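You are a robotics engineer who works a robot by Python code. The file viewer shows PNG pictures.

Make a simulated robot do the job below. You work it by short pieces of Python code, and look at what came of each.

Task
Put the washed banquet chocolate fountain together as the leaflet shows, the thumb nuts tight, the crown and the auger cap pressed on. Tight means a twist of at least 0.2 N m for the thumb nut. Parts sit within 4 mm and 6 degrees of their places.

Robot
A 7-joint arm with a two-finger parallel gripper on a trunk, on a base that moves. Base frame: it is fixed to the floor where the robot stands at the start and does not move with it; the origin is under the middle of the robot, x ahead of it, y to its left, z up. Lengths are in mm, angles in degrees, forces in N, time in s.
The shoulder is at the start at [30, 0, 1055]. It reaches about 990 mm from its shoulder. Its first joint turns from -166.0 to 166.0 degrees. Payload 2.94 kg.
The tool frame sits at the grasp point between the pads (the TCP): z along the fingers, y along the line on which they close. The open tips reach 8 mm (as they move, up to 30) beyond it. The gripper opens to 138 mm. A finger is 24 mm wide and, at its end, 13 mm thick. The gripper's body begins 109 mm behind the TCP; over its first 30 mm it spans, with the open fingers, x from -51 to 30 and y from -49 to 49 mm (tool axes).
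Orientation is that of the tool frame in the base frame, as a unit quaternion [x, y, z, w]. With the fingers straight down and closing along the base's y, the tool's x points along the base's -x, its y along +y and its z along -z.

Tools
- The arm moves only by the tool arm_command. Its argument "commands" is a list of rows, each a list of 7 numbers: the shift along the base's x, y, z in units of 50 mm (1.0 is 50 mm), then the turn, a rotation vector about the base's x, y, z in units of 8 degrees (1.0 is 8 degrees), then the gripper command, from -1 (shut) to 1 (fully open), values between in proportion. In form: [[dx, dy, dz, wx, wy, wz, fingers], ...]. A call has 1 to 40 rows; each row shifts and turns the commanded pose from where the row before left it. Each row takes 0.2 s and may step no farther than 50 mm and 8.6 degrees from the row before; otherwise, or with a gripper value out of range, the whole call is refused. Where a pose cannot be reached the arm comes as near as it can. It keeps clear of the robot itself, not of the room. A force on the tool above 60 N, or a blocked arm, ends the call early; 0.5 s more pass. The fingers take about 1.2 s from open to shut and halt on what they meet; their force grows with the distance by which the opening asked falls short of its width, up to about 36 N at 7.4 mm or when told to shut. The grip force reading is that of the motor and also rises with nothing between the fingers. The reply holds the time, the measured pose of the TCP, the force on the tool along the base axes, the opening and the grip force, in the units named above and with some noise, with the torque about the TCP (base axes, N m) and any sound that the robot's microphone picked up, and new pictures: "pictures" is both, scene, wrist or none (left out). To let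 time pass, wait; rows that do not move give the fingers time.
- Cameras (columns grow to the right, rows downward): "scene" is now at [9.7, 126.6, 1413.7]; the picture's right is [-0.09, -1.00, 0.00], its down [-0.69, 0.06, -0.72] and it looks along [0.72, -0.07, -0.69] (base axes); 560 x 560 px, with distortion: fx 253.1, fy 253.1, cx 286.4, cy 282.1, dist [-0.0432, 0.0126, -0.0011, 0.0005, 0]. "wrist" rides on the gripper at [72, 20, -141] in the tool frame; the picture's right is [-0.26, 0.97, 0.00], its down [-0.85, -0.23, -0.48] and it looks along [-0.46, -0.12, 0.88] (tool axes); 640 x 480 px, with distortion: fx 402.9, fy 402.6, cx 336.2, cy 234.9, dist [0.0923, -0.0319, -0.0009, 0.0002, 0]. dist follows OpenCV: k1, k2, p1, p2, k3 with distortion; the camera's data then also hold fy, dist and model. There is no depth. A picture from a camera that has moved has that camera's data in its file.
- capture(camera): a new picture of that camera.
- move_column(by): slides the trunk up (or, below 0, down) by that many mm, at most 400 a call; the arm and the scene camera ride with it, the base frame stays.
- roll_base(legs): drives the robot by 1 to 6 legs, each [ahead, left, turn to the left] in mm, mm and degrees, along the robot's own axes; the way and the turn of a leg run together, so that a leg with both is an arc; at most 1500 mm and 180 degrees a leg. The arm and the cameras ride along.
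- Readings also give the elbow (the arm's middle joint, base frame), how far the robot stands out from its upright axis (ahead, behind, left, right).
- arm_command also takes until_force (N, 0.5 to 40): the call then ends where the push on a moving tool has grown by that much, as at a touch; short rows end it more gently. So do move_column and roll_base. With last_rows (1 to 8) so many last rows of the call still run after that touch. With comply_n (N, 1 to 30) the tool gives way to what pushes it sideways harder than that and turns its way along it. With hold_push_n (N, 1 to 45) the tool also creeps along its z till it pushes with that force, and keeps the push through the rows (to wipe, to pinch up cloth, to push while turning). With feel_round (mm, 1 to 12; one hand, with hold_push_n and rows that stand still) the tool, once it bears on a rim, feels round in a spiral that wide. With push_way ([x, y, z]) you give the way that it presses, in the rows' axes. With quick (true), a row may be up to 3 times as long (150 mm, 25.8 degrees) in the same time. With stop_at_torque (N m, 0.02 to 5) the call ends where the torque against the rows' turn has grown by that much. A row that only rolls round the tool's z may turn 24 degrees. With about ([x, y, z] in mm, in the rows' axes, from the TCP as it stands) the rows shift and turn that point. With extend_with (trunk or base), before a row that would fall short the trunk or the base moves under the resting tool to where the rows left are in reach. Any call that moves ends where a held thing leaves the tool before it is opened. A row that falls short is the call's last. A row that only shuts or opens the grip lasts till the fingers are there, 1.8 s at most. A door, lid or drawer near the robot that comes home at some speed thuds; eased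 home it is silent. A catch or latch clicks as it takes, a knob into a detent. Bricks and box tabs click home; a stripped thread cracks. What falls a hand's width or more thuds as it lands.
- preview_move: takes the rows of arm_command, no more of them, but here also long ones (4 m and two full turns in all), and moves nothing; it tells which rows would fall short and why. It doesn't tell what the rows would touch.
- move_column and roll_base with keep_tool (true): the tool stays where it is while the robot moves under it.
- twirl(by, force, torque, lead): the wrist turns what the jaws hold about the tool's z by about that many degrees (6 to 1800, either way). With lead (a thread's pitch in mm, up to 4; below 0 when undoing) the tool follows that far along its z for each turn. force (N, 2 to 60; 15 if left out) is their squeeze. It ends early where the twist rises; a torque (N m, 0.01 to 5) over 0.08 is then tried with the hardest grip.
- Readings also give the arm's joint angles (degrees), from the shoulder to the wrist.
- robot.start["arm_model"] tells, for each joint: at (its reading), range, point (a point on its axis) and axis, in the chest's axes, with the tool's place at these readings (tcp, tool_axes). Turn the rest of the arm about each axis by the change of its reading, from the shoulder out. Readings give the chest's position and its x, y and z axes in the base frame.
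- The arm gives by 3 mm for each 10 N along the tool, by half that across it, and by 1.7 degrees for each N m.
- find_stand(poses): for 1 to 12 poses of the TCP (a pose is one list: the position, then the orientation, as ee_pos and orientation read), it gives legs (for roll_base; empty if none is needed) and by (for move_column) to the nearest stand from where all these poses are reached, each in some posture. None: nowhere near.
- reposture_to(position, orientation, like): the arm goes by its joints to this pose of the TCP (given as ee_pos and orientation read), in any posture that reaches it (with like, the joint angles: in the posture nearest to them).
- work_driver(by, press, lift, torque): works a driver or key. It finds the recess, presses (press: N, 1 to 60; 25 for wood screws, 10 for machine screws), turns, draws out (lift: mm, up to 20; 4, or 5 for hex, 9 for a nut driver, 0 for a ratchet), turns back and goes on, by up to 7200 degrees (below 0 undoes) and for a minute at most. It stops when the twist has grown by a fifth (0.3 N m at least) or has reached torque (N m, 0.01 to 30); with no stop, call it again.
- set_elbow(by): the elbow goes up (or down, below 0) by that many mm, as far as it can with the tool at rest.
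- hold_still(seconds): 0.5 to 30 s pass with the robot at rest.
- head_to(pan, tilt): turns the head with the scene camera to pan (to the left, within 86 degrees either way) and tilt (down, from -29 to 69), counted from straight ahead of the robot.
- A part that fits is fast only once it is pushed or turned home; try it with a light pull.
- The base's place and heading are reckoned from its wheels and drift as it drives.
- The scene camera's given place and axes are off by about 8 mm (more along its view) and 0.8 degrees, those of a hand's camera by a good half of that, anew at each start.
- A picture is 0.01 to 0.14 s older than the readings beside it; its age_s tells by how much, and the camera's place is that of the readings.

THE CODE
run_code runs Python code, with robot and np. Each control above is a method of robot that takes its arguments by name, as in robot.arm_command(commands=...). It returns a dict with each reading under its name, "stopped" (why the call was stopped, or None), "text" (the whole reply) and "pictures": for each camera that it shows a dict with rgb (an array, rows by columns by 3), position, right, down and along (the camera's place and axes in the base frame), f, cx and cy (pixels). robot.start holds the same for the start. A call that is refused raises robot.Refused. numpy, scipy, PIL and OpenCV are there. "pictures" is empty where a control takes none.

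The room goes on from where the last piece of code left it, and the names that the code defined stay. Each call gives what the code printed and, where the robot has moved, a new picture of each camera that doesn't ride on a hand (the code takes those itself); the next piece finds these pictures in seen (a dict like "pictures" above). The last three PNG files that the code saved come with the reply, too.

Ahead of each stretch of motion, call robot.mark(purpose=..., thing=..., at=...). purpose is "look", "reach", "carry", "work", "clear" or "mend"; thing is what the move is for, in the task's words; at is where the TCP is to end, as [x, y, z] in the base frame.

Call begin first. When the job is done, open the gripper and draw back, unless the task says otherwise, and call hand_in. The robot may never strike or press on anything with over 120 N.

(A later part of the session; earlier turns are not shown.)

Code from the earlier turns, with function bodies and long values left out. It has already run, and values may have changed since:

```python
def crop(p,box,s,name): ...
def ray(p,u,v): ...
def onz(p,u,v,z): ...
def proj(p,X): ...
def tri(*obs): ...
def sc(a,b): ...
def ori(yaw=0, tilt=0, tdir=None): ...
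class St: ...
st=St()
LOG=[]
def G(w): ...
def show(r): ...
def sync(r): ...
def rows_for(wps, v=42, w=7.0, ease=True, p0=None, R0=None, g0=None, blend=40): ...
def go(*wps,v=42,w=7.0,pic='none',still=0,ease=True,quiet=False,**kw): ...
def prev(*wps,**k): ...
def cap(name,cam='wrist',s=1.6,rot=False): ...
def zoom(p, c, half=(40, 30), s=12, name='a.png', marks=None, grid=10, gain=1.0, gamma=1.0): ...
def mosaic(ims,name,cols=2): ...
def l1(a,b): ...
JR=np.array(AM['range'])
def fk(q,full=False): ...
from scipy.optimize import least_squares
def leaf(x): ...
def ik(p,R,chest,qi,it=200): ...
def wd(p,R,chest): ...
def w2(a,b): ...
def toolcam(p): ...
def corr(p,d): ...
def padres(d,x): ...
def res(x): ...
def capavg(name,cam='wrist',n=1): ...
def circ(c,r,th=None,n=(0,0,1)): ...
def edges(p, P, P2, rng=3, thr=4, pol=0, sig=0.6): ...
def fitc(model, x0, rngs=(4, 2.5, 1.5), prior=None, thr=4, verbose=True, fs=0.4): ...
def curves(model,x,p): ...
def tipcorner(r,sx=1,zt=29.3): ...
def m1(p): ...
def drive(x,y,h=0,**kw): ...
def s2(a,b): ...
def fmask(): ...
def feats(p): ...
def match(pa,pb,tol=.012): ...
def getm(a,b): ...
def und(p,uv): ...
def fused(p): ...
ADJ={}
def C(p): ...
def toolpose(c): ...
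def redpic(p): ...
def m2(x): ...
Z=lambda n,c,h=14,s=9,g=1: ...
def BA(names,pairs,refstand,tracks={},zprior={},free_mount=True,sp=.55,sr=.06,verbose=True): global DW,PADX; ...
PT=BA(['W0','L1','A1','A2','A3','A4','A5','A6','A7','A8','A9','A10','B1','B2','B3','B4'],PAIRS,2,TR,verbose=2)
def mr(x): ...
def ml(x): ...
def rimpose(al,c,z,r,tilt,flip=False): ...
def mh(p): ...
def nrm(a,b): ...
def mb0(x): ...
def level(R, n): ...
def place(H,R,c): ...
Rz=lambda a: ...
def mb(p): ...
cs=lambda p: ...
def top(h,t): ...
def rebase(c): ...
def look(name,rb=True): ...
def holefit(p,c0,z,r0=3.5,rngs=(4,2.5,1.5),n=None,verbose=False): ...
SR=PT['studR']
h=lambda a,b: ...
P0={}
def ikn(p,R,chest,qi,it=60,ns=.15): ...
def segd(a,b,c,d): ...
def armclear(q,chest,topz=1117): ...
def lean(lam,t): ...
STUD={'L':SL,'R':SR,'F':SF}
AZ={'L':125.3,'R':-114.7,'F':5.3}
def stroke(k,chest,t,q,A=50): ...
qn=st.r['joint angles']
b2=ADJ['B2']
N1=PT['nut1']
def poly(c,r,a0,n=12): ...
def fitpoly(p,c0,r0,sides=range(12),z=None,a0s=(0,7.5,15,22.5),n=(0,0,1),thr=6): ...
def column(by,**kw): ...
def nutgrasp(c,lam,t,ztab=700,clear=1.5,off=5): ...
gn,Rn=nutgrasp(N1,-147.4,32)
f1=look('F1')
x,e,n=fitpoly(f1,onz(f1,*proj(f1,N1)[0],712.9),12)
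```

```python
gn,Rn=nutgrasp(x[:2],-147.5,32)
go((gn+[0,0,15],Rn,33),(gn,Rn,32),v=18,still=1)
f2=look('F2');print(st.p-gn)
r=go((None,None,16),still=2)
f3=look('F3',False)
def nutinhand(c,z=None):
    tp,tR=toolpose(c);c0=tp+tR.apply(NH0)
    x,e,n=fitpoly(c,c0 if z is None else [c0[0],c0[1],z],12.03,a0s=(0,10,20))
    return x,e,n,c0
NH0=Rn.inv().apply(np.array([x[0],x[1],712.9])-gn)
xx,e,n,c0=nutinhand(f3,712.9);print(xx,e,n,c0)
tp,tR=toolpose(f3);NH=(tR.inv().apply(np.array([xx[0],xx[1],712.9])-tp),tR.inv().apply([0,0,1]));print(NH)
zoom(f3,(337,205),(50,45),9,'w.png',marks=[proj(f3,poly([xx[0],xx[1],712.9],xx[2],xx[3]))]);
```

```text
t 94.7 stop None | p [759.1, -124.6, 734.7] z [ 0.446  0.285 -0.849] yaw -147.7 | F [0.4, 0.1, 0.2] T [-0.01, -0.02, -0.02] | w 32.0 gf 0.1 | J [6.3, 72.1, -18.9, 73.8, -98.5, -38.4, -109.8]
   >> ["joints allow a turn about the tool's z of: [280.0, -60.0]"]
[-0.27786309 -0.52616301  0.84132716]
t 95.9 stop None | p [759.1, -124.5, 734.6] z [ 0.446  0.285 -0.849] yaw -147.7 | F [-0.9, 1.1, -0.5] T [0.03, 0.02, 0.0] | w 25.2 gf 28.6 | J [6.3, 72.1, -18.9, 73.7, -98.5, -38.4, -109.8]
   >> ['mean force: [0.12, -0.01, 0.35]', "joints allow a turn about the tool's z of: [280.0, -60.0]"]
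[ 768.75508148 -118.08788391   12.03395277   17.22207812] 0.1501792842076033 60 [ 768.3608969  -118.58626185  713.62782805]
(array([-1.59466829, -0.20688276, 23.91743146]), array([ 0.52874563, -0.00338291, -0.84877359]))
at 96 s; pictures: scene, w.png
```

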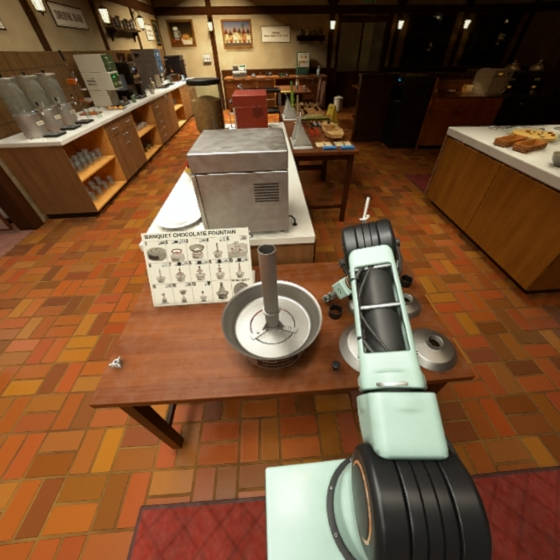

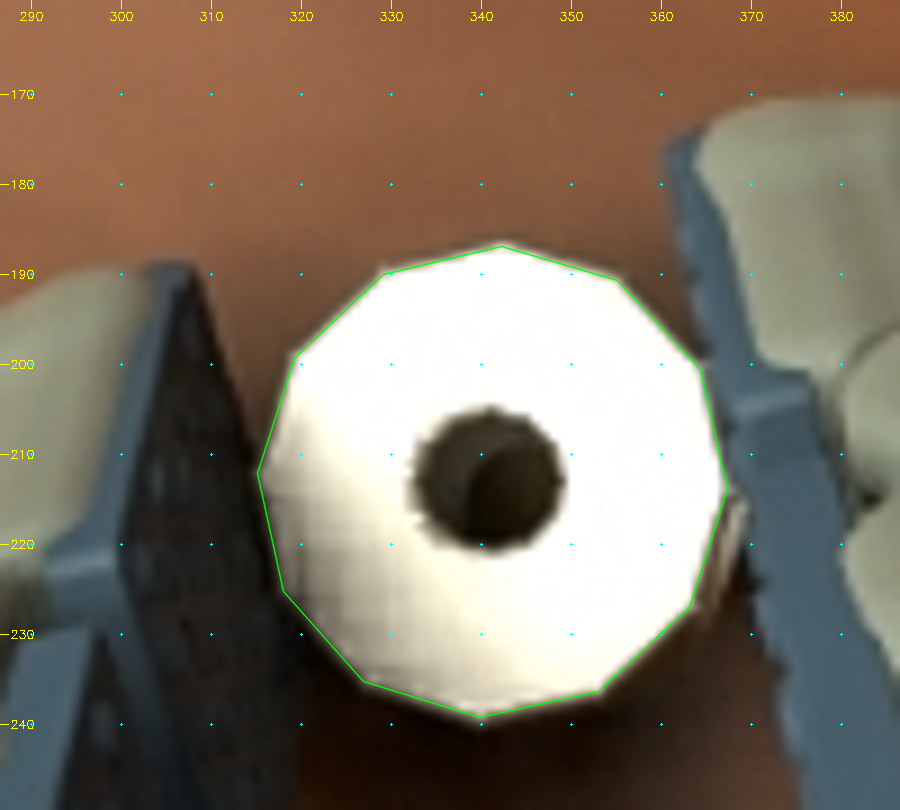

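```python
R0=tR
def nutpose(c,lam):
    # tool pose holding the nut upright with its top centre at c, lean azimuth lam
    R=level(Rz(lam+147.7)*R0,NH[1]);return np.array(c,float)-R.apply(NH[0]),R
robot.mark(purpose='carry',thing='thumb nut',at=nutpose([*SR[:2],833],-67)[0].round(1).tolist())
wps=[nutpose([765,-120,790],-145),nutpose([710,-95,895],-118),nutpose([610,-10,905],-82),nutpose([564,42,850],-67)]
prev(*wps,nutpose([*SR[:2],830],-67),nutpose([*SR[:2],826],-115),nutpose([*SR[:2],826],-163))
go(*wps,still=2)
f4=look('F4')
c=proj(f4,SR)[0];print(c)
zoom(f4,(337,190),(70,70),8,'w.png',marks=[c],gamma=1.3);
```

```text
every row is in reach
t 99.4 stop None | p [570.0, 30.4, 872.3] z [-0.204  0.486 -0.85 ] yaw -67.0 | F [0.4, -0.1, -0.6] T [-0.03, 0.0, 0.0] | w 25.2 gf 28.8 | J [-3.5, 50.8, -16.7, 90.2, -136.4, -67.5, -149.1]
   >> ['mean force: [0.17, 0.41, -0.63]', "joints allow a turn about the tool's z of: [330.0, -40.0]"]
[337.20752068 177.50597618]
at 99 s; pictures: scene, w.png
```

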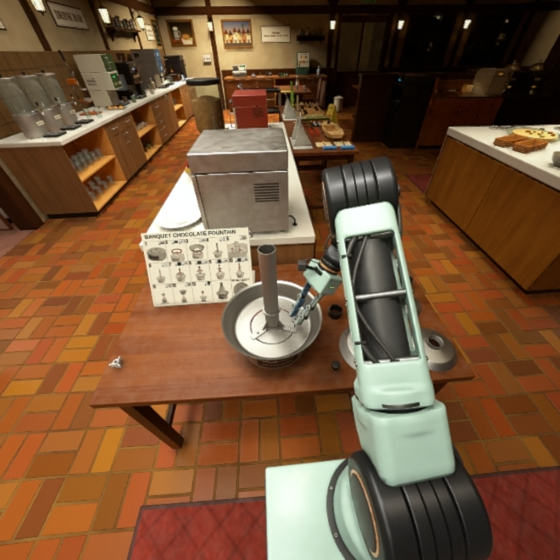

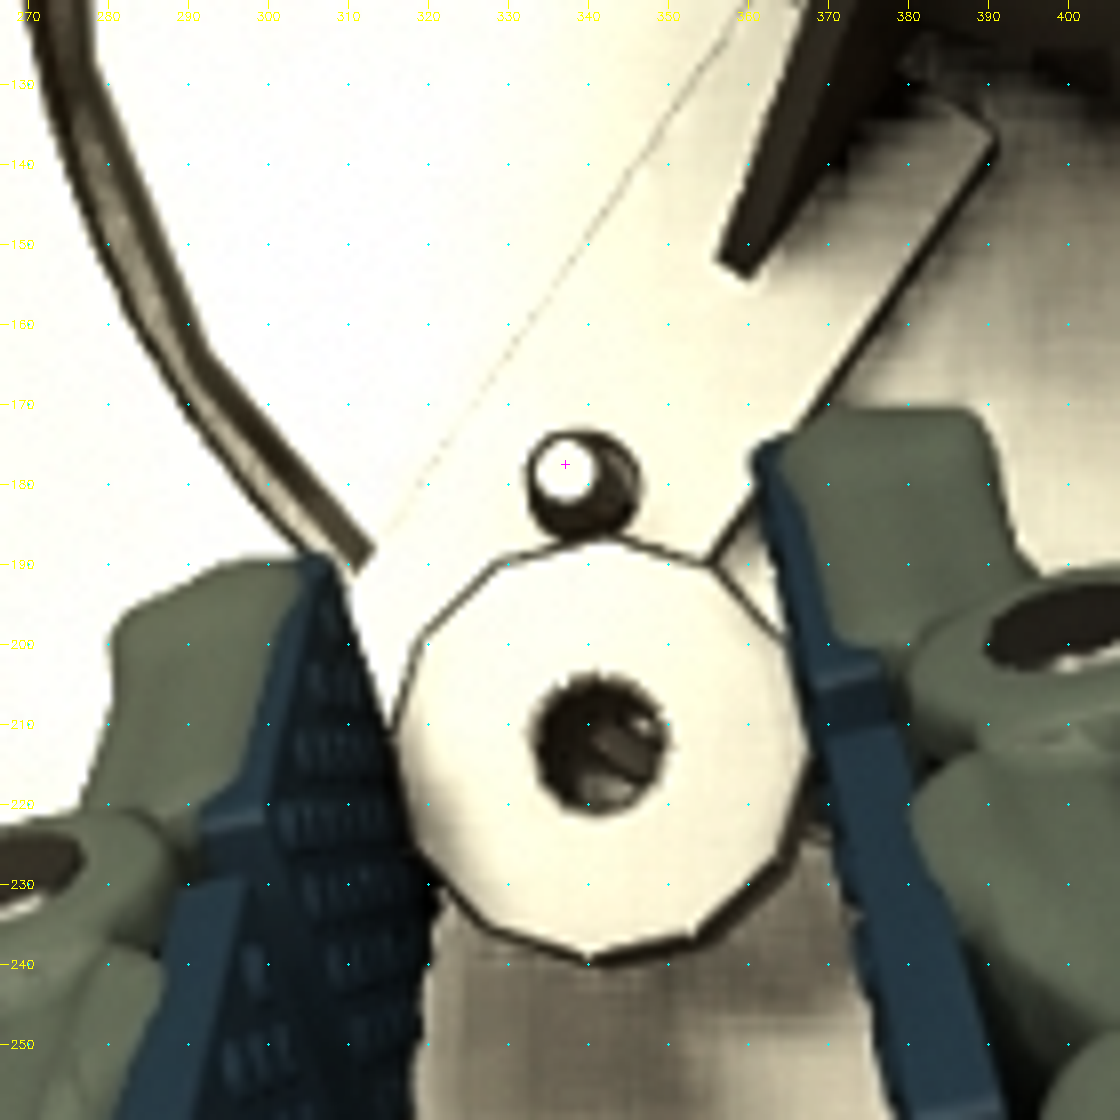

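```python
Sx=onz(f4,337,178.2,820.4);print(Sx)
go(nutpose([*Sx[:2],842],-67),nutpose([*Sx[:2],836.5],-67),v=10,still=2)
f5=look('F5');nt=st.p+st.R.apply(NH[0]);print(nt,st.R.apply(NH[1]))
zoom(f5,(341,212),(32,32),16,'w.png',marks=[proj(f5,[Sx,[nt[0],nt[1],820.4]])],grid=5,gamma=.8);
```

```text
[555.61252795  61.33002421 820.4       ]
t 100.9 stop None | p [559.2, 51.3, 856.4] z [-0.216  0.49  -0.845] yaw -66.6 | F [-0.1, -0.1, -0.8] T [-0.01, 0.04, -0.04] | w 25.2 gf 29.0 | J [-6.0, 51.6, -17.0, 92.2, -134.4, -65.6, -149.9]
   >> ['mean force: [-0.16, 0.01, -0.34]', "joints allow a turn about the tool's z of: [330.0, -40.0]"]
[554.47427804  61.60591532 836.14579644] [ 0.00563174 -0.00396178  0.99997629]
at 101 s; pictures: scene, w.png
```

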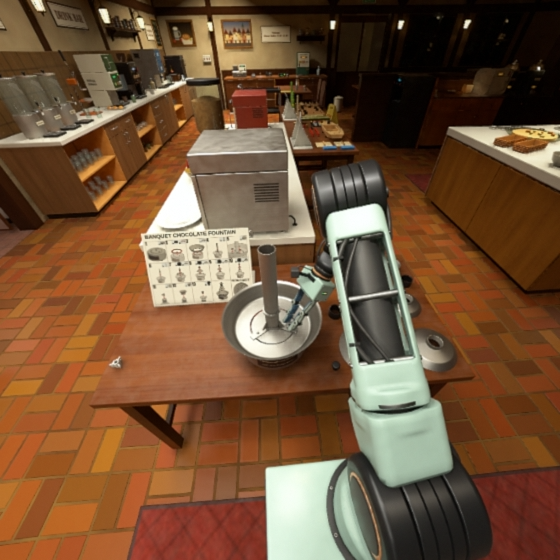

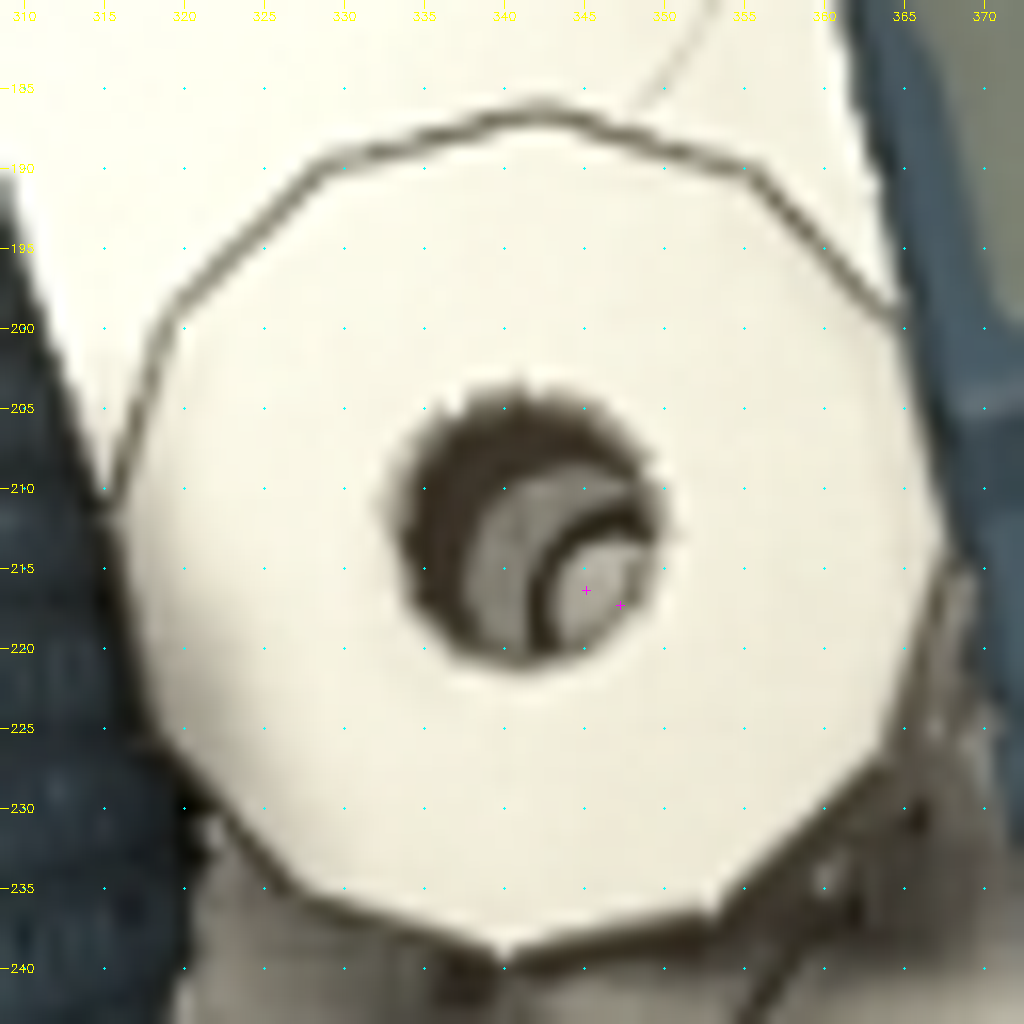

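```python
d=Sx[:2]-nt[:2];p0=st.p.copy()
r=go((p0+[d[0],d[1],-1],),(p0+[d[0],d[1],-13],),v=1.5,ease=False,until_force=3)
f6=look('F6');nt=st.p+st.R.apply(NH[0]);print(nt,st.R.apply(NH[1]))
zoom(f6,(341,212),(32,32),16,'w.png',marks=[proj(f6,[Sx,[nt[0],nt[1],820.4]])],grid=5,gamma=.8);
```

```text
t 102.8 stop stopped in row 7: the force on the tool changed by as much as was asked; the commanded pose now lies on the row's line, as far along as the tool got | p [560.0, 51.4, 851.1] z [-0.216  0.49  -0.845] yaw -66.6 | F [0.6, 0.3, -0.3] T [0.02, 0.01, -0.04] | w 25.2 gf 28.9 | J [-5.8, 52.3, -16.8, 91.9, -134.3, -65.2, -150.1]
   >> ["joints allow a turn about the tool's z of: [330.0, -40.0]", "stopped in row 7: the force on the tool changed by as much as was asked; the commanded pose now lies on the row's line, as far along as the tool got"]
[554.71069121  61.17269411 830.3815064 ] [ 0.00576257 -0.00263443  0.99997993]
at 103 s; pictures: scene, w.png
```

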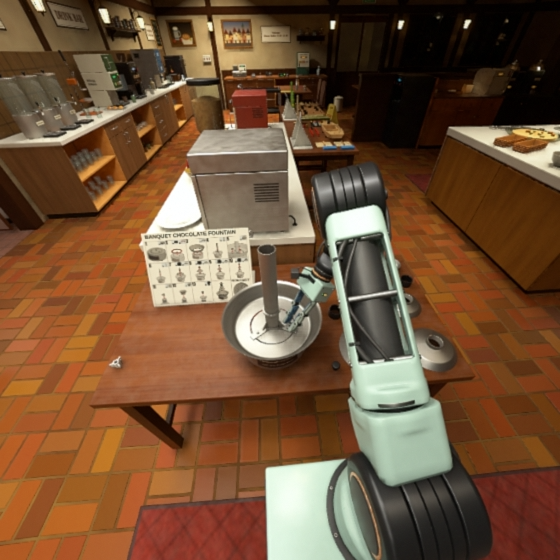

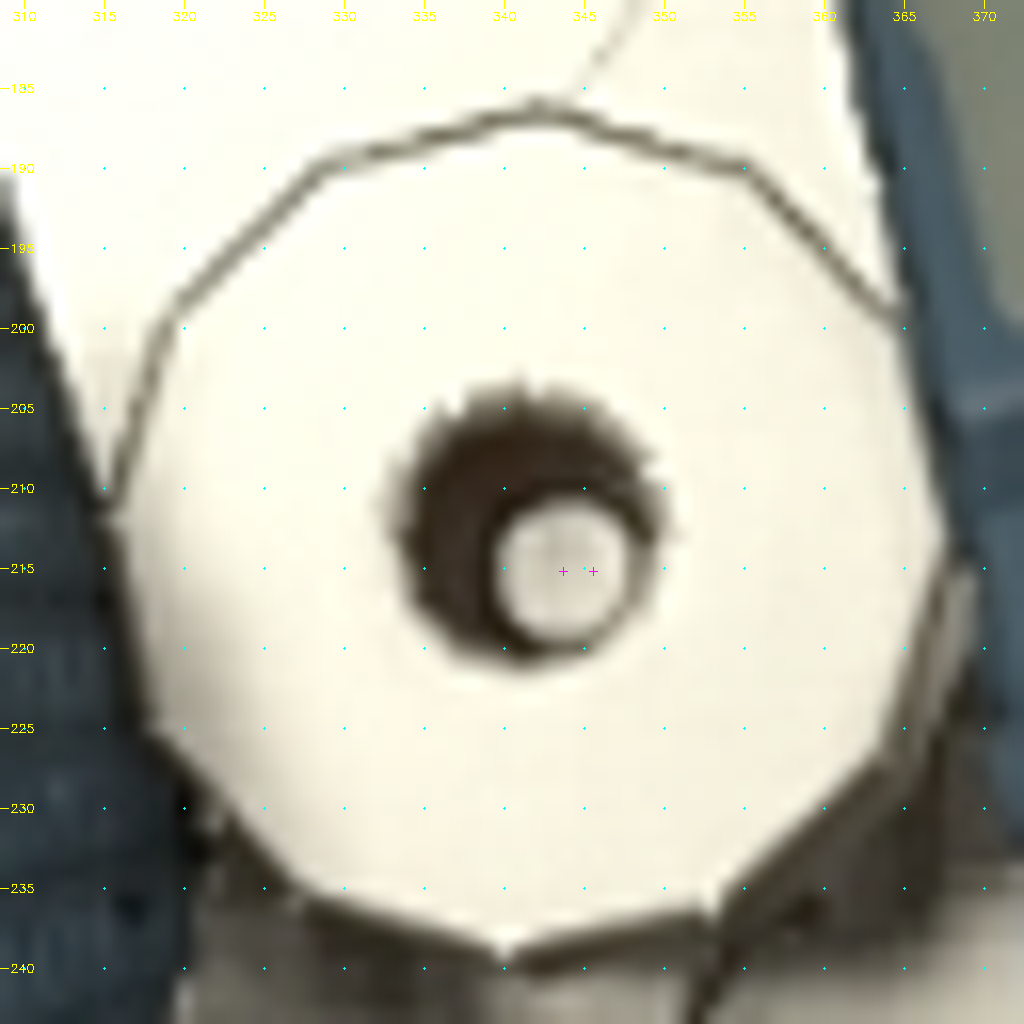

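```python
def arc(deg,dz=0,width=None,axis=None,step=8.3,dxy=(0,0),pre=(),post=(),quiet=False,**kw):
    # turn the hand about the vertical through `axis` (default: the nut's axis in the hand); deg<0 is clockwise from above
    c=st.p+st.R.apply(NH[0]) if axis is None else np.array([axis[0],axis[1],0.])
    n=int(np.ceil(abs(deg)/step+.9));sp=np.ones(n);sp[0]=.55;sp[-1]=.55;s=np.cumsum(sp)/sp.sum()
    g=st.g if width is None else G(width)
    rows=[list(r) for r in pre];pp=st.p.copy();sprev=0
    for si in s:
        p=c+Rz(deg*si).apply(st.p-c)+np.array([dxy[0],dxy[1],dz])*si
        rows.append([*map(float,(p-pp)/50),0,0,float(deg*(si-sprev)/8),g]);pp=p;sprev=si
    rows+=[list(r) for r in post]
    r=robot.arm_command(commands=rows,pictures='none',**kw);LOG.append(r);st.g=rows[-1][6]
    if r['stopped']: sync(r)
    else: st.p=pp;st.R=Rz(deg)*st.R;st.r=r
    if not quiet: show(r)
    return r
def Z0(w=None): return [0,0,0,0,0,0,st.g if w is None else G(w)]
robot.mark(purpose='work',thing='thumb nut',at=nutpose([*Sx[:2],829],-163)[0].round(1).tolist())
go((st.p+[0,0,-1.0],),ease=False,still=2)
r=arc(-93,-0.4,step=6,post=[Z0(),Z0(),Z0()],stop_at_torque=.25)
f7=look('F7',False);tp,tR=toolpose(f7);nt=tp+tR.apply(NH[0]);print(nt,tR.apply(NH[1]))
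mosaic([zoom(f7,(341,212),(32,32),10,None,marks=[proj(f7,[[nt[0],nt[1],820.4]])],grid=5,gamma=.8),zoom(f7,(341,190),(106,106),3,None,grid=50)],'w.png')
```

```text
t 103.4 stop None | p [560.0, 51.4, 851.1] z [-0.217  0.49  -0.844] yaw -66.6 | F [-1.8, -0.6, 3.0] T [-0.01, 0.01, 0.0] | w 25.2 gf 29.4 | J [-5.8, 52.4, -16.8, 91.7, -134.3, -65.4, -150.0]
   >> ['mean force: [-2.46, -0.01, 2.62]', "joints allow a turn about the tool's z of: [330.0, -40.0]"]
t 107.5 stop None | p [544.1, 56.7, 852.6] z [ 0.501  0.187 -0.845] yaw -159.8 | F [-0.8, 2.3, 2.8] T [-0.05, -0.04, 0.02] | w 25.2 gf 28.9 | J [-20.4, 35.2, -16.2, 135.1, -35.5, -26.2, -153.3]
   >> ['mean force: [-0.36, 2.28, 2.14]', "joints allow a turn about the tool's z of: [360.0, -100.0]"]
[555.88420176  61.4370075  831.39246161] [-0.00622354 -0.0036101   0.99997412]
at 108 s; pictures: scene, w.png
```

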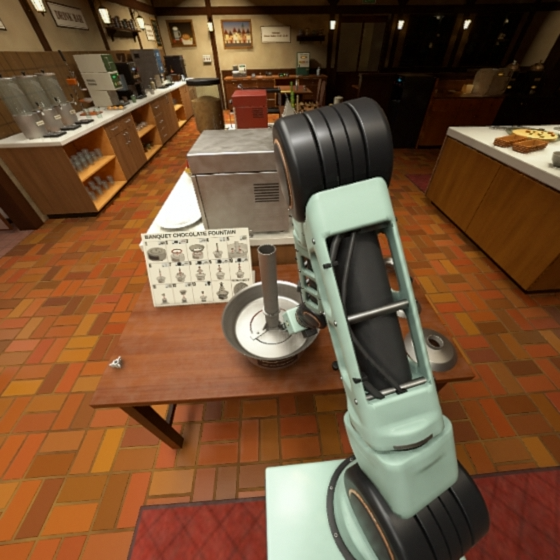

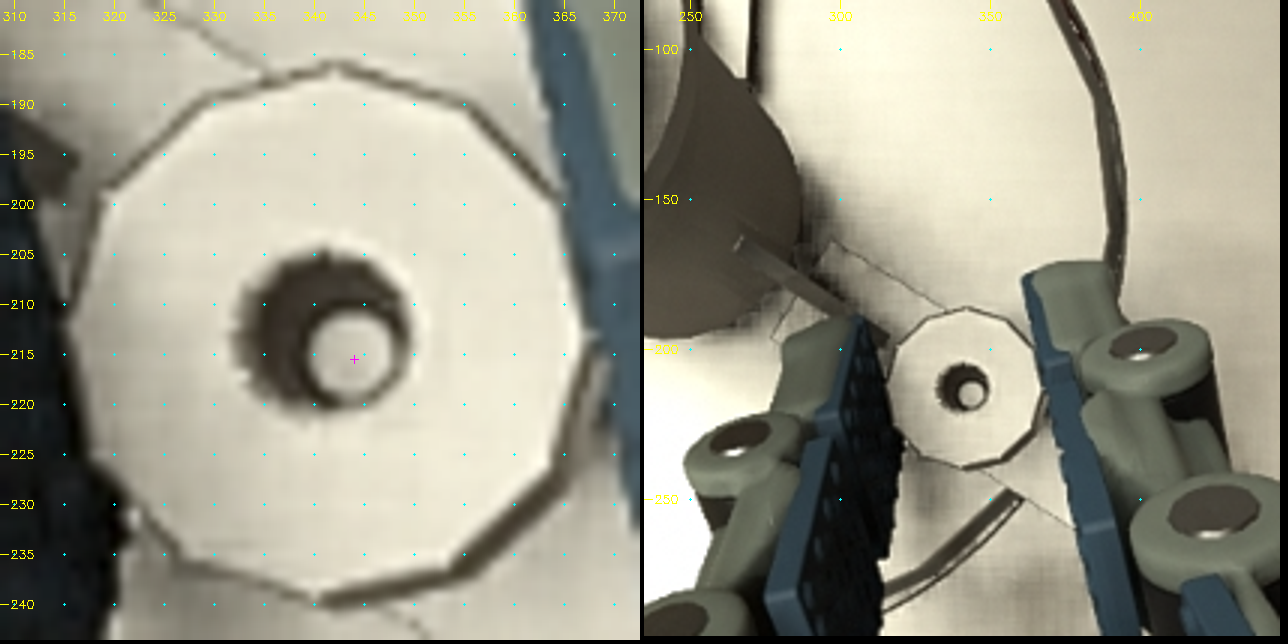

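```python
def mf(r):
    for l in r['text'].split('\n'):
        if l.startswith('mean force'): return np.array(eval(l.split(':')[1]))
    return np.array(r['contact_force'])
def nutpx(c):
    tp,tR=toolpose(c);c0=tp+tR.apply(NH[0]);x,e,n=fitpoly(c,c0,11.9,a0s=(0,10,20))
    return (x[:2]-c0[:2]).round(2),x[2].round(2),(x[3]%30).round(1)
def cycle(deg=90,dzb=0,dzf=0,wo=31.5,wc=18,tq=.25,step=8.3,pic=None):
    r0=arc(deg,dzb,width=wo,pre=[Z0(wo)],post=[Z0(wc),Z0(wc),Z0(wc)],quiet=True)
    r=arc(-deg,dzf,step=step,post=[Z0(),Z0(),Z0()],stop_at_torque=tq,quiet=True)
    print('t %.1f'%r['time'],'| grip w',r0['gripper_width'],r0['grip_force'],'F',mf(r0),'z',r0['ee_pos'][2],'| end w',r['gripper_width'],'F',mf(r),'T',r['torque'],'z',r['ee_pos'][2],r0['stopped'] or '',r['stopped'] or '',[l for l in (r0['text']+r['text']).split('\n') if 'sound' in l or 'heard' in l])
    return r
for i in range(2):
    r=cycle(dzb=0.4 if i==0 else 0,dzf=-0.3)
    if r['stopped']: break
f8=look('F8',False);print(nutpx(f8))
mosaic([zoom(f8,(341,212),(32,32),10,None,grid=5,gamma=.8),zoom(f8,(341,190),(106,106),3,None,grid=50)],'w.png')
```

```text
t 115.0 | grip w 25.2 28.0 F [-2.19  0.01  0.02] z 851.5 | end w 25.2 F [-3.09  1.16  0.07] T [-0.13, 0.02, 0.06] z 849.9   []
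t 122.7 | grip w 25.2 27.5 F [-0.2  -0.12  0.3 ] z 850.7 | end w 25.2 F [-2.71  0.91 -0.33] T [-0.17, 0.02, 0.01] z 850.5   []
(array([1.14, 0.41]), np.float64(11.89), np.float64(6.2))
at 123 s; pictures: scene, w.png
```

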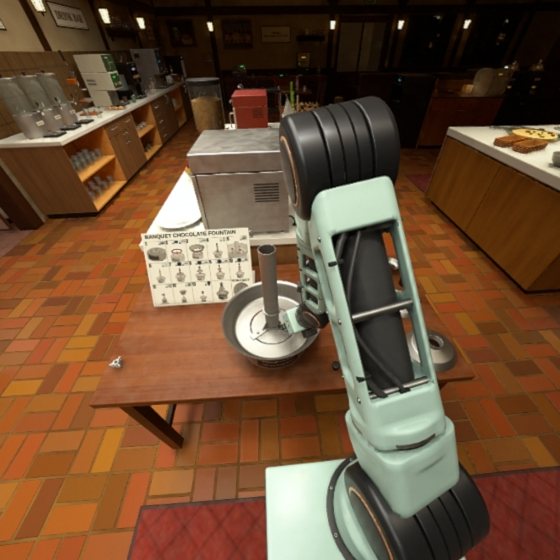

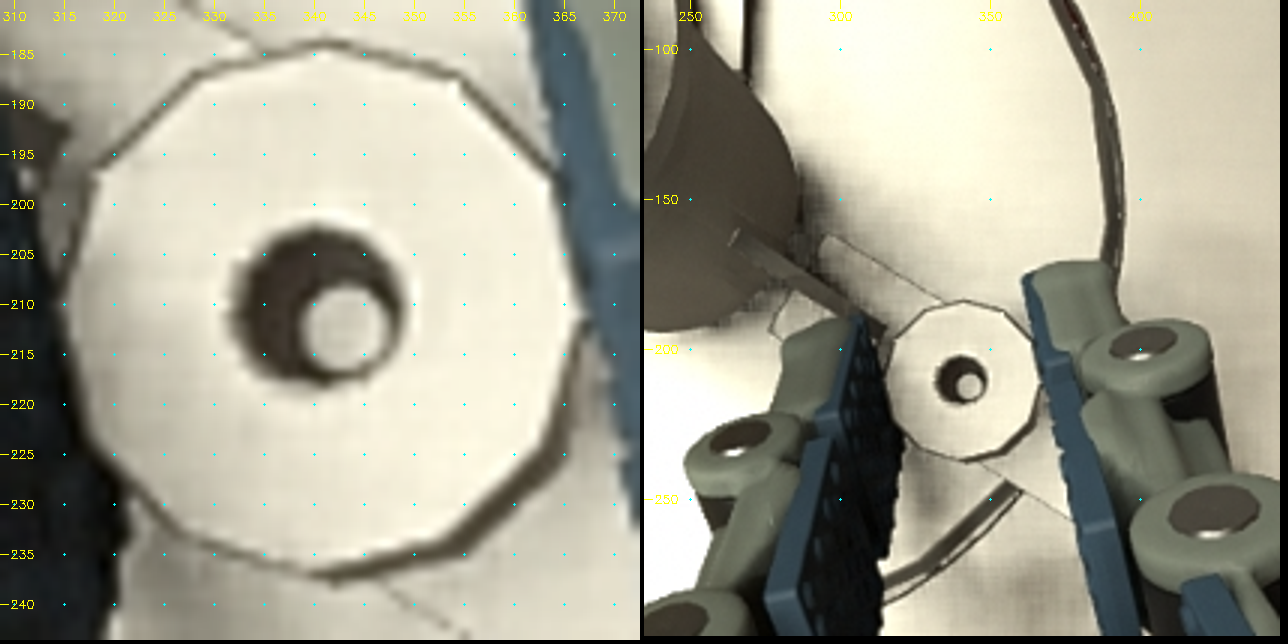

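```python
NST=3
dzf=-0.3
for i in range(6):
    r=cycle(dzf=dzf,wo=31);NST+=1
    if r['stopped']: break
f8=look('F8b',False);print(nutpx(f8))
mosaic([zoom(f8,(341,212),(32,32),10,None,grid=5,gamma=.8),zoom(f8,(341,190),(106,106),3,None,grid=50)],'w.png')
```

```text
t 130.2 | grip w 25.2 27.3 F [-3.29 -1.73 -0.2 ] z 850.5 | end w 25.2 F [-2.97  1.11 -0.12] T [0.0, 0.09, 0.01] z 851.1   []
t 137.9 | grip w 25.2 27.7 F [-0.33 -0.31  0.19] z 850.5 | end w 25.2 F [-3.54  1.2  -0.22] T [-0.14, 0.08, 0.02] z 850.3   []
t 145.4 | grip w 25.2 27.5 F [-2.26  0.12  0.43] z 851.3 | end w 25.2 F [-1.28  1.28  1.76] T [-0.06, -0.07, 0.01] z 851.2   []
t 152.9 | grip w 25.2 27.9 F [-2.44 -0.57  0.09] z 850.2 | end w 25.2 F [-3.06  2.11 -0.03] T [-0.06, 0.05, 0.02] z 850.4   []
t 160.4 | grip w 25.2 27.8 F [-2.07 -1.05 -0.14] z 850.6 | end w 24.6 F [-3.16 -0.36  0.41] T [-0.16, 0.06, 0.05] z 850.0   []
t 167.8 | grip w 24.6 27.1 F [0.14 0.06 0.25] z 850.9 | end w 24.6 F [-2.74  1.37  0.42] T [-0.11, 0.0, 0.07] z 850.0   []
(array([0.46, 0.07]), np.float64(11.83), np.float64(7.3))
at 168 s; pictures: scene, w.png
```

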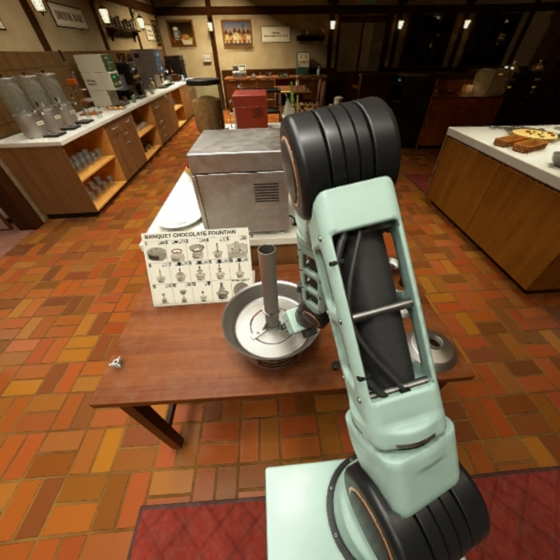

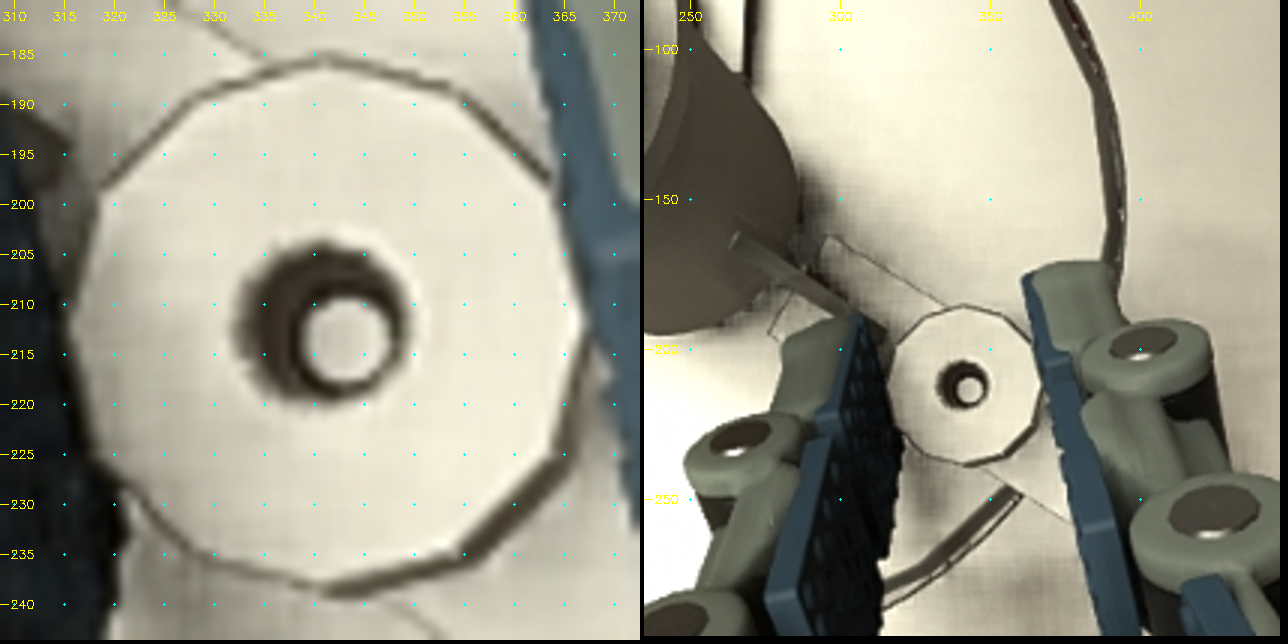

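```python
for i in range(5):
    r=cycle(dzb=-2.2 if i==0 else (-0.7 if i%2==0 else 0),dzf=-0.3,wo=31,wc=17);NST+=1
    if r['stopped']: break
f8=look('F8c',False);print(nutpx(f8))
mosaic([zoom(f8,(341,212),(32,32),10,None,grid=5,gamma=.8),zoom(f8,(341,190),(106,106),3,None,grid=50)],'w.png')
```

```text
t 175.2 | grip w 24.6 35.0 F [-2.34 -0.12 -0.16] z 848.6 | end w 24.6 F [-3.51 -0.25  0.01] T [-0.17, 0.01, -0.02] z 848.5   []
t 182.6 | grip w 24.6 35.4 F [-1.03 -0.35  0.09] z 849.2 | end w 24.6 F [-1.68  2.16  0.38] T [-0.02, 0.02, 0.05] z 848.9   []
t 190.1 | grip w 24.6 35.6 F [-0.19 -0.13 -0.16] z 847.0 | end w 24.6 F [-1.52  2.31  0.05] T [-0.05, 0.05, 0.05] z 847.9   []
t 197.6 | grip w 24.6 35.3 F [-1.66 -0.5   0.23] z 847.1 | end w 24.6 F [-2.81  1.44  0.07] T [-0.08, -0.03, 0.07] z 848.1   []
t 205.1 | grip w 24.6 34.9 F [-1.62 -0.51  0.23] z 844.9 | end w 24.6 F [-1.85  1.34 -0.33] T [-0.16, 0.06, 0.03] z 846.2   []
(array([1.1 , 0.69]), np.float64(12.07), np.float64(9.2))
at 205 s; pictures: scene, w.png
```

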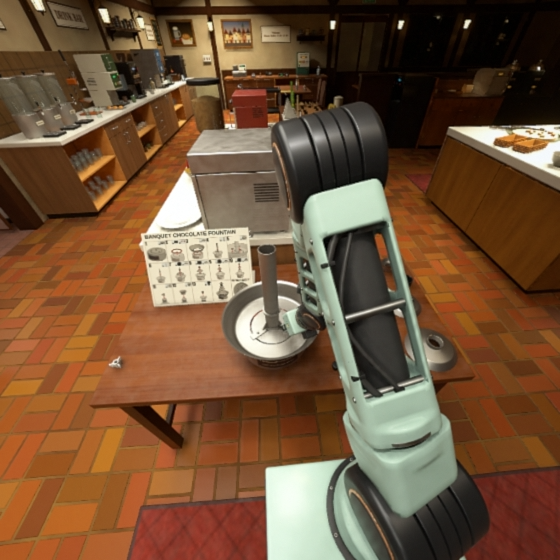

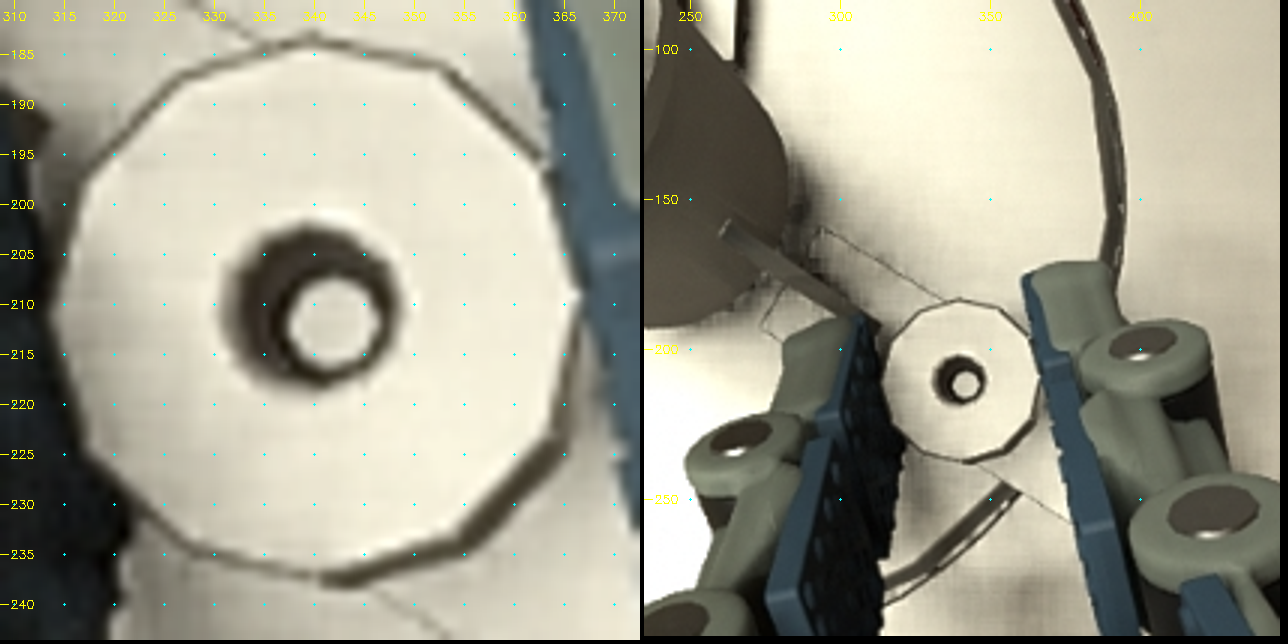

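```python
for i in range(4):
    r=cycle(dzf=-0.3,wo=31,wc=17,step=5,tq=.25);NST+=1
    if r['stopped']: break
print(NST);show(r)
f8=look('F8d',False);print(nutpx(f8))
mosaic([zoom(f8,(341,212),(32,32),10,None,grid=5,gamma=.8),zoom(f8,(341,190),(106,106),3,None,grid=50)],'w.png')
```

```text
t 214.0 | grip w 24.6 34.9 F [-2.7  -0.77 -0.07] z 846.5 | end w 24.6 F [-3.71  0.44 -0.18] T [-0.17, 0.02, 0.01] z 845.7   []
t 222.8 | grip w 24.6 34.9 F [-2.61 -0.31  0.33] z 844.9 | end w 24.6 F [-2.01  0.79 -0.29] T [-0.06, 0.03, 0.03] z 845.3   []
t 230.5 | grip w 24.6 35.1 F [ 0.02  0.18 -0.05] z 845.6 | end w 23.1 F [-0.3  0.5  0. ] T [0.02, 0.07, -0.08] z 846.4  stopped in row 12: the torque grew by the amount asked; the commanded pose is now the measured one []
17
t 230.5 stop stopped in row 12: the torque grew by the amount asked; the commanded pose is now the measured one | p [548.5, 49.7, 846.4] z [ 0.282  0.442 -0.852] yaw -123.1 | F [-0.3, 0.5, 0.0] T [0.02, 0.07, -0.08] | w 23.1 gf 22.2 | J [0.5, 38.8, -7.0, 123.2, -93.2, -32.3, -143.7]
   >> ["joints allow a turn about the tool's z of: [310.0, -30.0]", 'stopped in row 12: the torque grew by the amount asked; the commanded pose is now the measured one']
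(array([0.83, 1.51]), np.float64(11.94), np.float64(5.1))
at 231 s; pictures: scene, w.png
```

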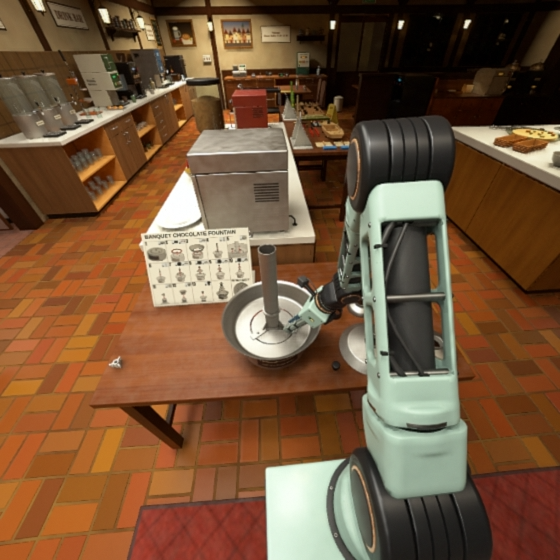

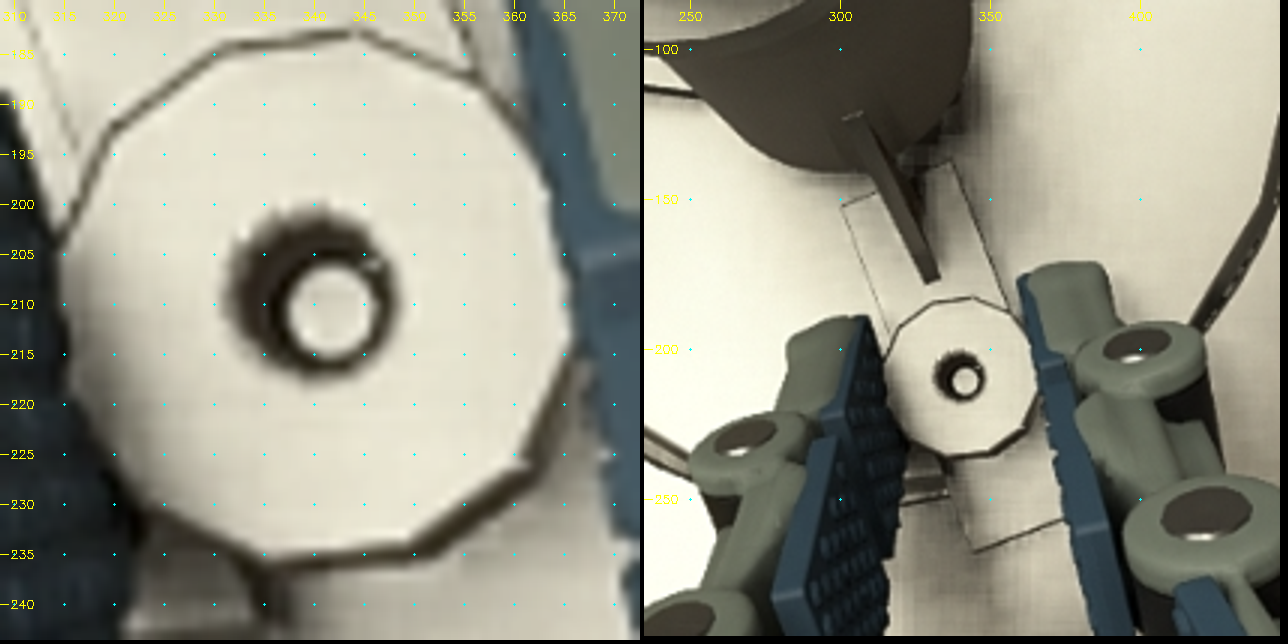

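```python
def tqz(r):
    # twist about the nut's axis that the hand feels (positive resists a clockwise turn)
    d=(st.R.apply(NH[0]))/1000;F=mf(r);return r['torque'][2]-(d[0]*F[1]-d[1]*F[0])
def nutang(c):
    tp,tR=toolpose(c);c0=tp+tR.apply(NH[0]);x,e,n=fitpoly(c,c0,11.9,a0s=(0,10,20));return round(x[3]%30,1),x[:2].round(1)
r=go((None,None,'shut'),still=1,quiet=True);print(r['gripper_width'],r['grip_force'],r['torque'],nutang(look('tmp',False)))
for i in range(6):
    r=arc(-2.5,step=2.5,post=[Z0(),Z0()],quiet=True)
    print(r['gripper_width'],r['grip_force'],mf(r),r['torque'],round(tqz(r),2),nutang(look('tmp',False)),[l for l in r['text'].split('\n') if 'sound' in l or 'heard' in l])
    if tqz(r)>.32: break
```

```text
23.1 34.9 [0.01, 0.01, -0.1] (np.float64(5.2), array([555.3,  61. ]))
23.1 35.2 [0.11 0.11 0.49] [-0.04, 0.0, 0.21] 0.21 (np.float64(3.1), array([555.5,  61.6])) []
23.1 35.0 [0.08 0.37 0.39] [-0.03, 0.01, 0.2] 0.2 (np.float64(0.7), array([554.9,  61.6])) []
23.1 34.6 [-0.13  0.14  0.43] [0.06, -0.01, 0.2] 0.2 (np.float64(28.5), array([555.5,  61.5])) []
23.1 35.2 [ 0.4  -0.08  0.59] [-0.06, 0.02, 0.2] 0.2 (np.float64(26.1), array([555.2,  61.1])) []
23.1 34.9 [-0.29  0.11  0.44] [-0.01, -0.07, 0.26] 0.26 (np.float64(23.8), array([555.9,  60.9])) []
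23.1 34.3 [-0.53  1.95  0.01] [-0.02, -0.14, 0.27] 0.25 (np.float64(20.8), array([555.2,  62.2])) []
at 237 s; pictures: scene
```

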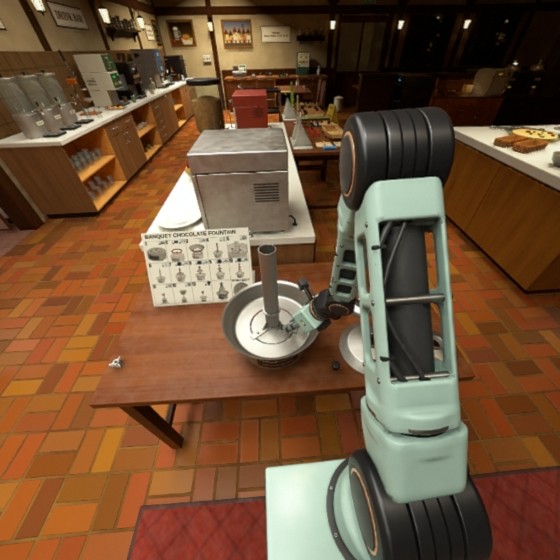

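```python
for i in range(4):
    r=arc(-6,step=3,post=[Z0(),Z0()],quiet=True)
    print(r['gripper_width'],r['grip_force'],mf(r),r['torque'],round(tqz(r),2),nutang(look('tmp',False)),[l for l in r['text'].split('\n') if 'sound' in l or 'heard' in l])
    if tqz(r)>.33: break
show(r)
```

```text
23.1 35.6 [-0.04  2.82  0.86] [-0.02, -0.05, 0.32] 0.29 (np.float64(16.0), array([555.6,  61.6])) []
23.1 35.1 [-0.64  1.67  0.34] [-0.06, -0.12, 0.32] 0.3 (np.float64(11.0), array([555.4,  62. ])) []
23.5 35.3 [-0.53  0.76  1.11] [-0.04, -0.02, 0.3] 0.29 (np.float64(4.9), array([556.6,  62. ])) []
23.5 34.9 [-2.25  0.59  0.67] [-0.03, 0.01, 0.41] 0.4 (np.float64(0.2), array([555.6,  61.1])) []
t 241.0 stop None | p [544.0, 56.3, 846.5] z [ 0.499  0.175 -0.849] yaw -160.6 | F [-2.8, 0.1, 0.7] T [-0.03, 0.01, 0.41] | w 23.5 gf 34.9 | J [-21.1, 35.8, -16.3, 135.1, -33.5, -25.9, -153.9]
   >> ['mean force: [-2.25, 0.59, 0.67]', "joints allow a turn about the tool's z of: [360.0, -100.0]"]
at 241 s; pictures: scene
```

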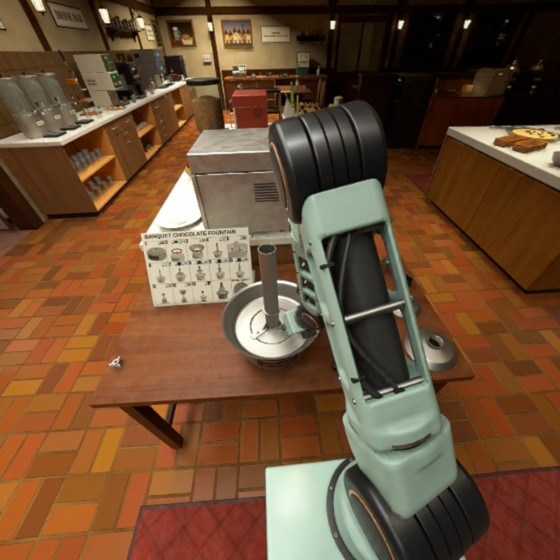

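```python
N2=P0['nut2'][:2]
for ch in ([195,-180,1139],[195,-150,1139],[195,-180,1100]):
    ch=np.array(ch,float);print(ch,*stroke('L',ch,33,(-50,53,5,123,-123,33,-11),A=46))
    for lam in(185,200,215):
        g,R=nutgrasp(N2,lam,33);q,e=ikn(g,R,ch,(15,70,-10,50,-140,-35,-50));q2,e2=ikn(g,R,ch,(15,70,-10,50,40,35,130));print('    ',lam,q.round(0),round(e,1),q2.round(0),round(e2,1))
```

```text
[ 195. -180. 1139.] err 0 clr 61 [-64.0, 40.0, 3.0, 121.0, -77.0, 35.0, -34.0] [-55.0, 62.0, -0.0, 71.0, -13.0, 79.0, -18.0] margin 25 4
     185 [  16.   77.   -5.   58. -129.  -20.  -66.] 0.0 [ 18.  77.  -1.  58.  44.  19. 118.] 0.0
     200 [  19.   81.   -5.   49. -129.  -33.  -78.] 0.0 [ 22.  81.   1.  49.  42.  31. 105.] 0.0
     215 [  21.   91.  -11.   28. -130.  -51.  -83.] 0.0 [24. 91.  1. 28. 37. 49. 99.] 0.0
[ 195. -150. 1139.] err 0 clr 70 [-62.0, 39.0, 3.0, 126.0, -83.0, 33.0, -28.0] [-54.0, 58.0, -0.0, 78.0, -14.0, 74.0, -18.0] margin 20 4
     185 [  18.   79.   -6.   54. -129.  -23.  -66.] 0.0 [ 20.  79.  -1.  54.  43.  22. 118.] 0.0
     200 [  21.   84.   -7.   43. -130.  -37.  -77.] 0.0 [ 24.  84.   0.  43.  40.  35. 106.] 0.0
     215 [  23.   95.  -15.   20. -128.  -56.  -82.] 5.8 [ 25.  95.  -2.  19.  38.  54. 100.] 5.3
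[ 195. -180. 1100.] err 0 clr 58 [-63.0, 35.0, 4.0, 122.0, -71.0, 36.0, -42.0] [-56.0, 57.0, -1.0, 72.0, -13.0, 82.0, -19.0] margin 25 4
     185 [  15.   72.   -6.   62. -129.  -22.  -64.] 0.0 [ 17.  72.  -2.  62.  43.  20. 120.] 0.0
     200 [  19.   76.   -6.   53. -130.  -34.  -77.] 0.0 [ 22.  76.   1.  53.  41.  32. 106.] 0.0
     215 [  21.   84.  -10.   36. -130.  -51.  -84.] 0.0 [24. 84.  1. 36. 37. 48. 99.] 0.0
at 241 s; pictures: none, as the robot has not moved
```

```python
robot.mark(purpose='clear',thing='thumb nut',at=[520,-40,960])
go((None,None,33),still=1,quiet=True)
go((st.p+[-14,-12,45],None,None),([525,-35,950],lean(205,28),38),v=35)
f9=look('F9')
g2,R2=nutgrasp(N2,192,33)
robot.mark(purpose='reach',thing='thumb nut',at=g2.round(1).tolist())
drive(195,-180);CUR=4
look('G0')
prev(([860,-350,900],lean(196,33)),(g2+[-12,0,75],R2),(g2,R2))
zoom(f9,(320,240),(320,240),2,'w.png',grid=0);
```

```text
t 244.1 stop None | p [524.7, -32.5, 949.9] z [ 0.424  0.206 -0.882] yaw -154.3 | F [-0.8, 0.2, -1.0] T [0.0, -0.01, -0.01] | w 37.6 gf 0.1 | J [7.4, 15.6, -4.0, 134.5, -110.3, -18.7, -101.5]
   >> ["joints allow a turn about the tool's z of: [280.0, -120.0]"]
t 246.1 stop None | p [669.7, -180.9, 950.4] z [ 0.427  0.204 -0.881] yaw -154.4 | F [0.1, 0.3, 0.1] T [-0.01, -0.01, -0.01] | w 37.6 gf 0.1 | J [7.4, 15.5, -3.9, 134.6, -110.1, -18.6, -101.7]
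base [198.2, -172.9, 0.2] [197.4, -175.2, 1138.2]
every row is in reach
at 246 s; pictures: scene, w.png
```

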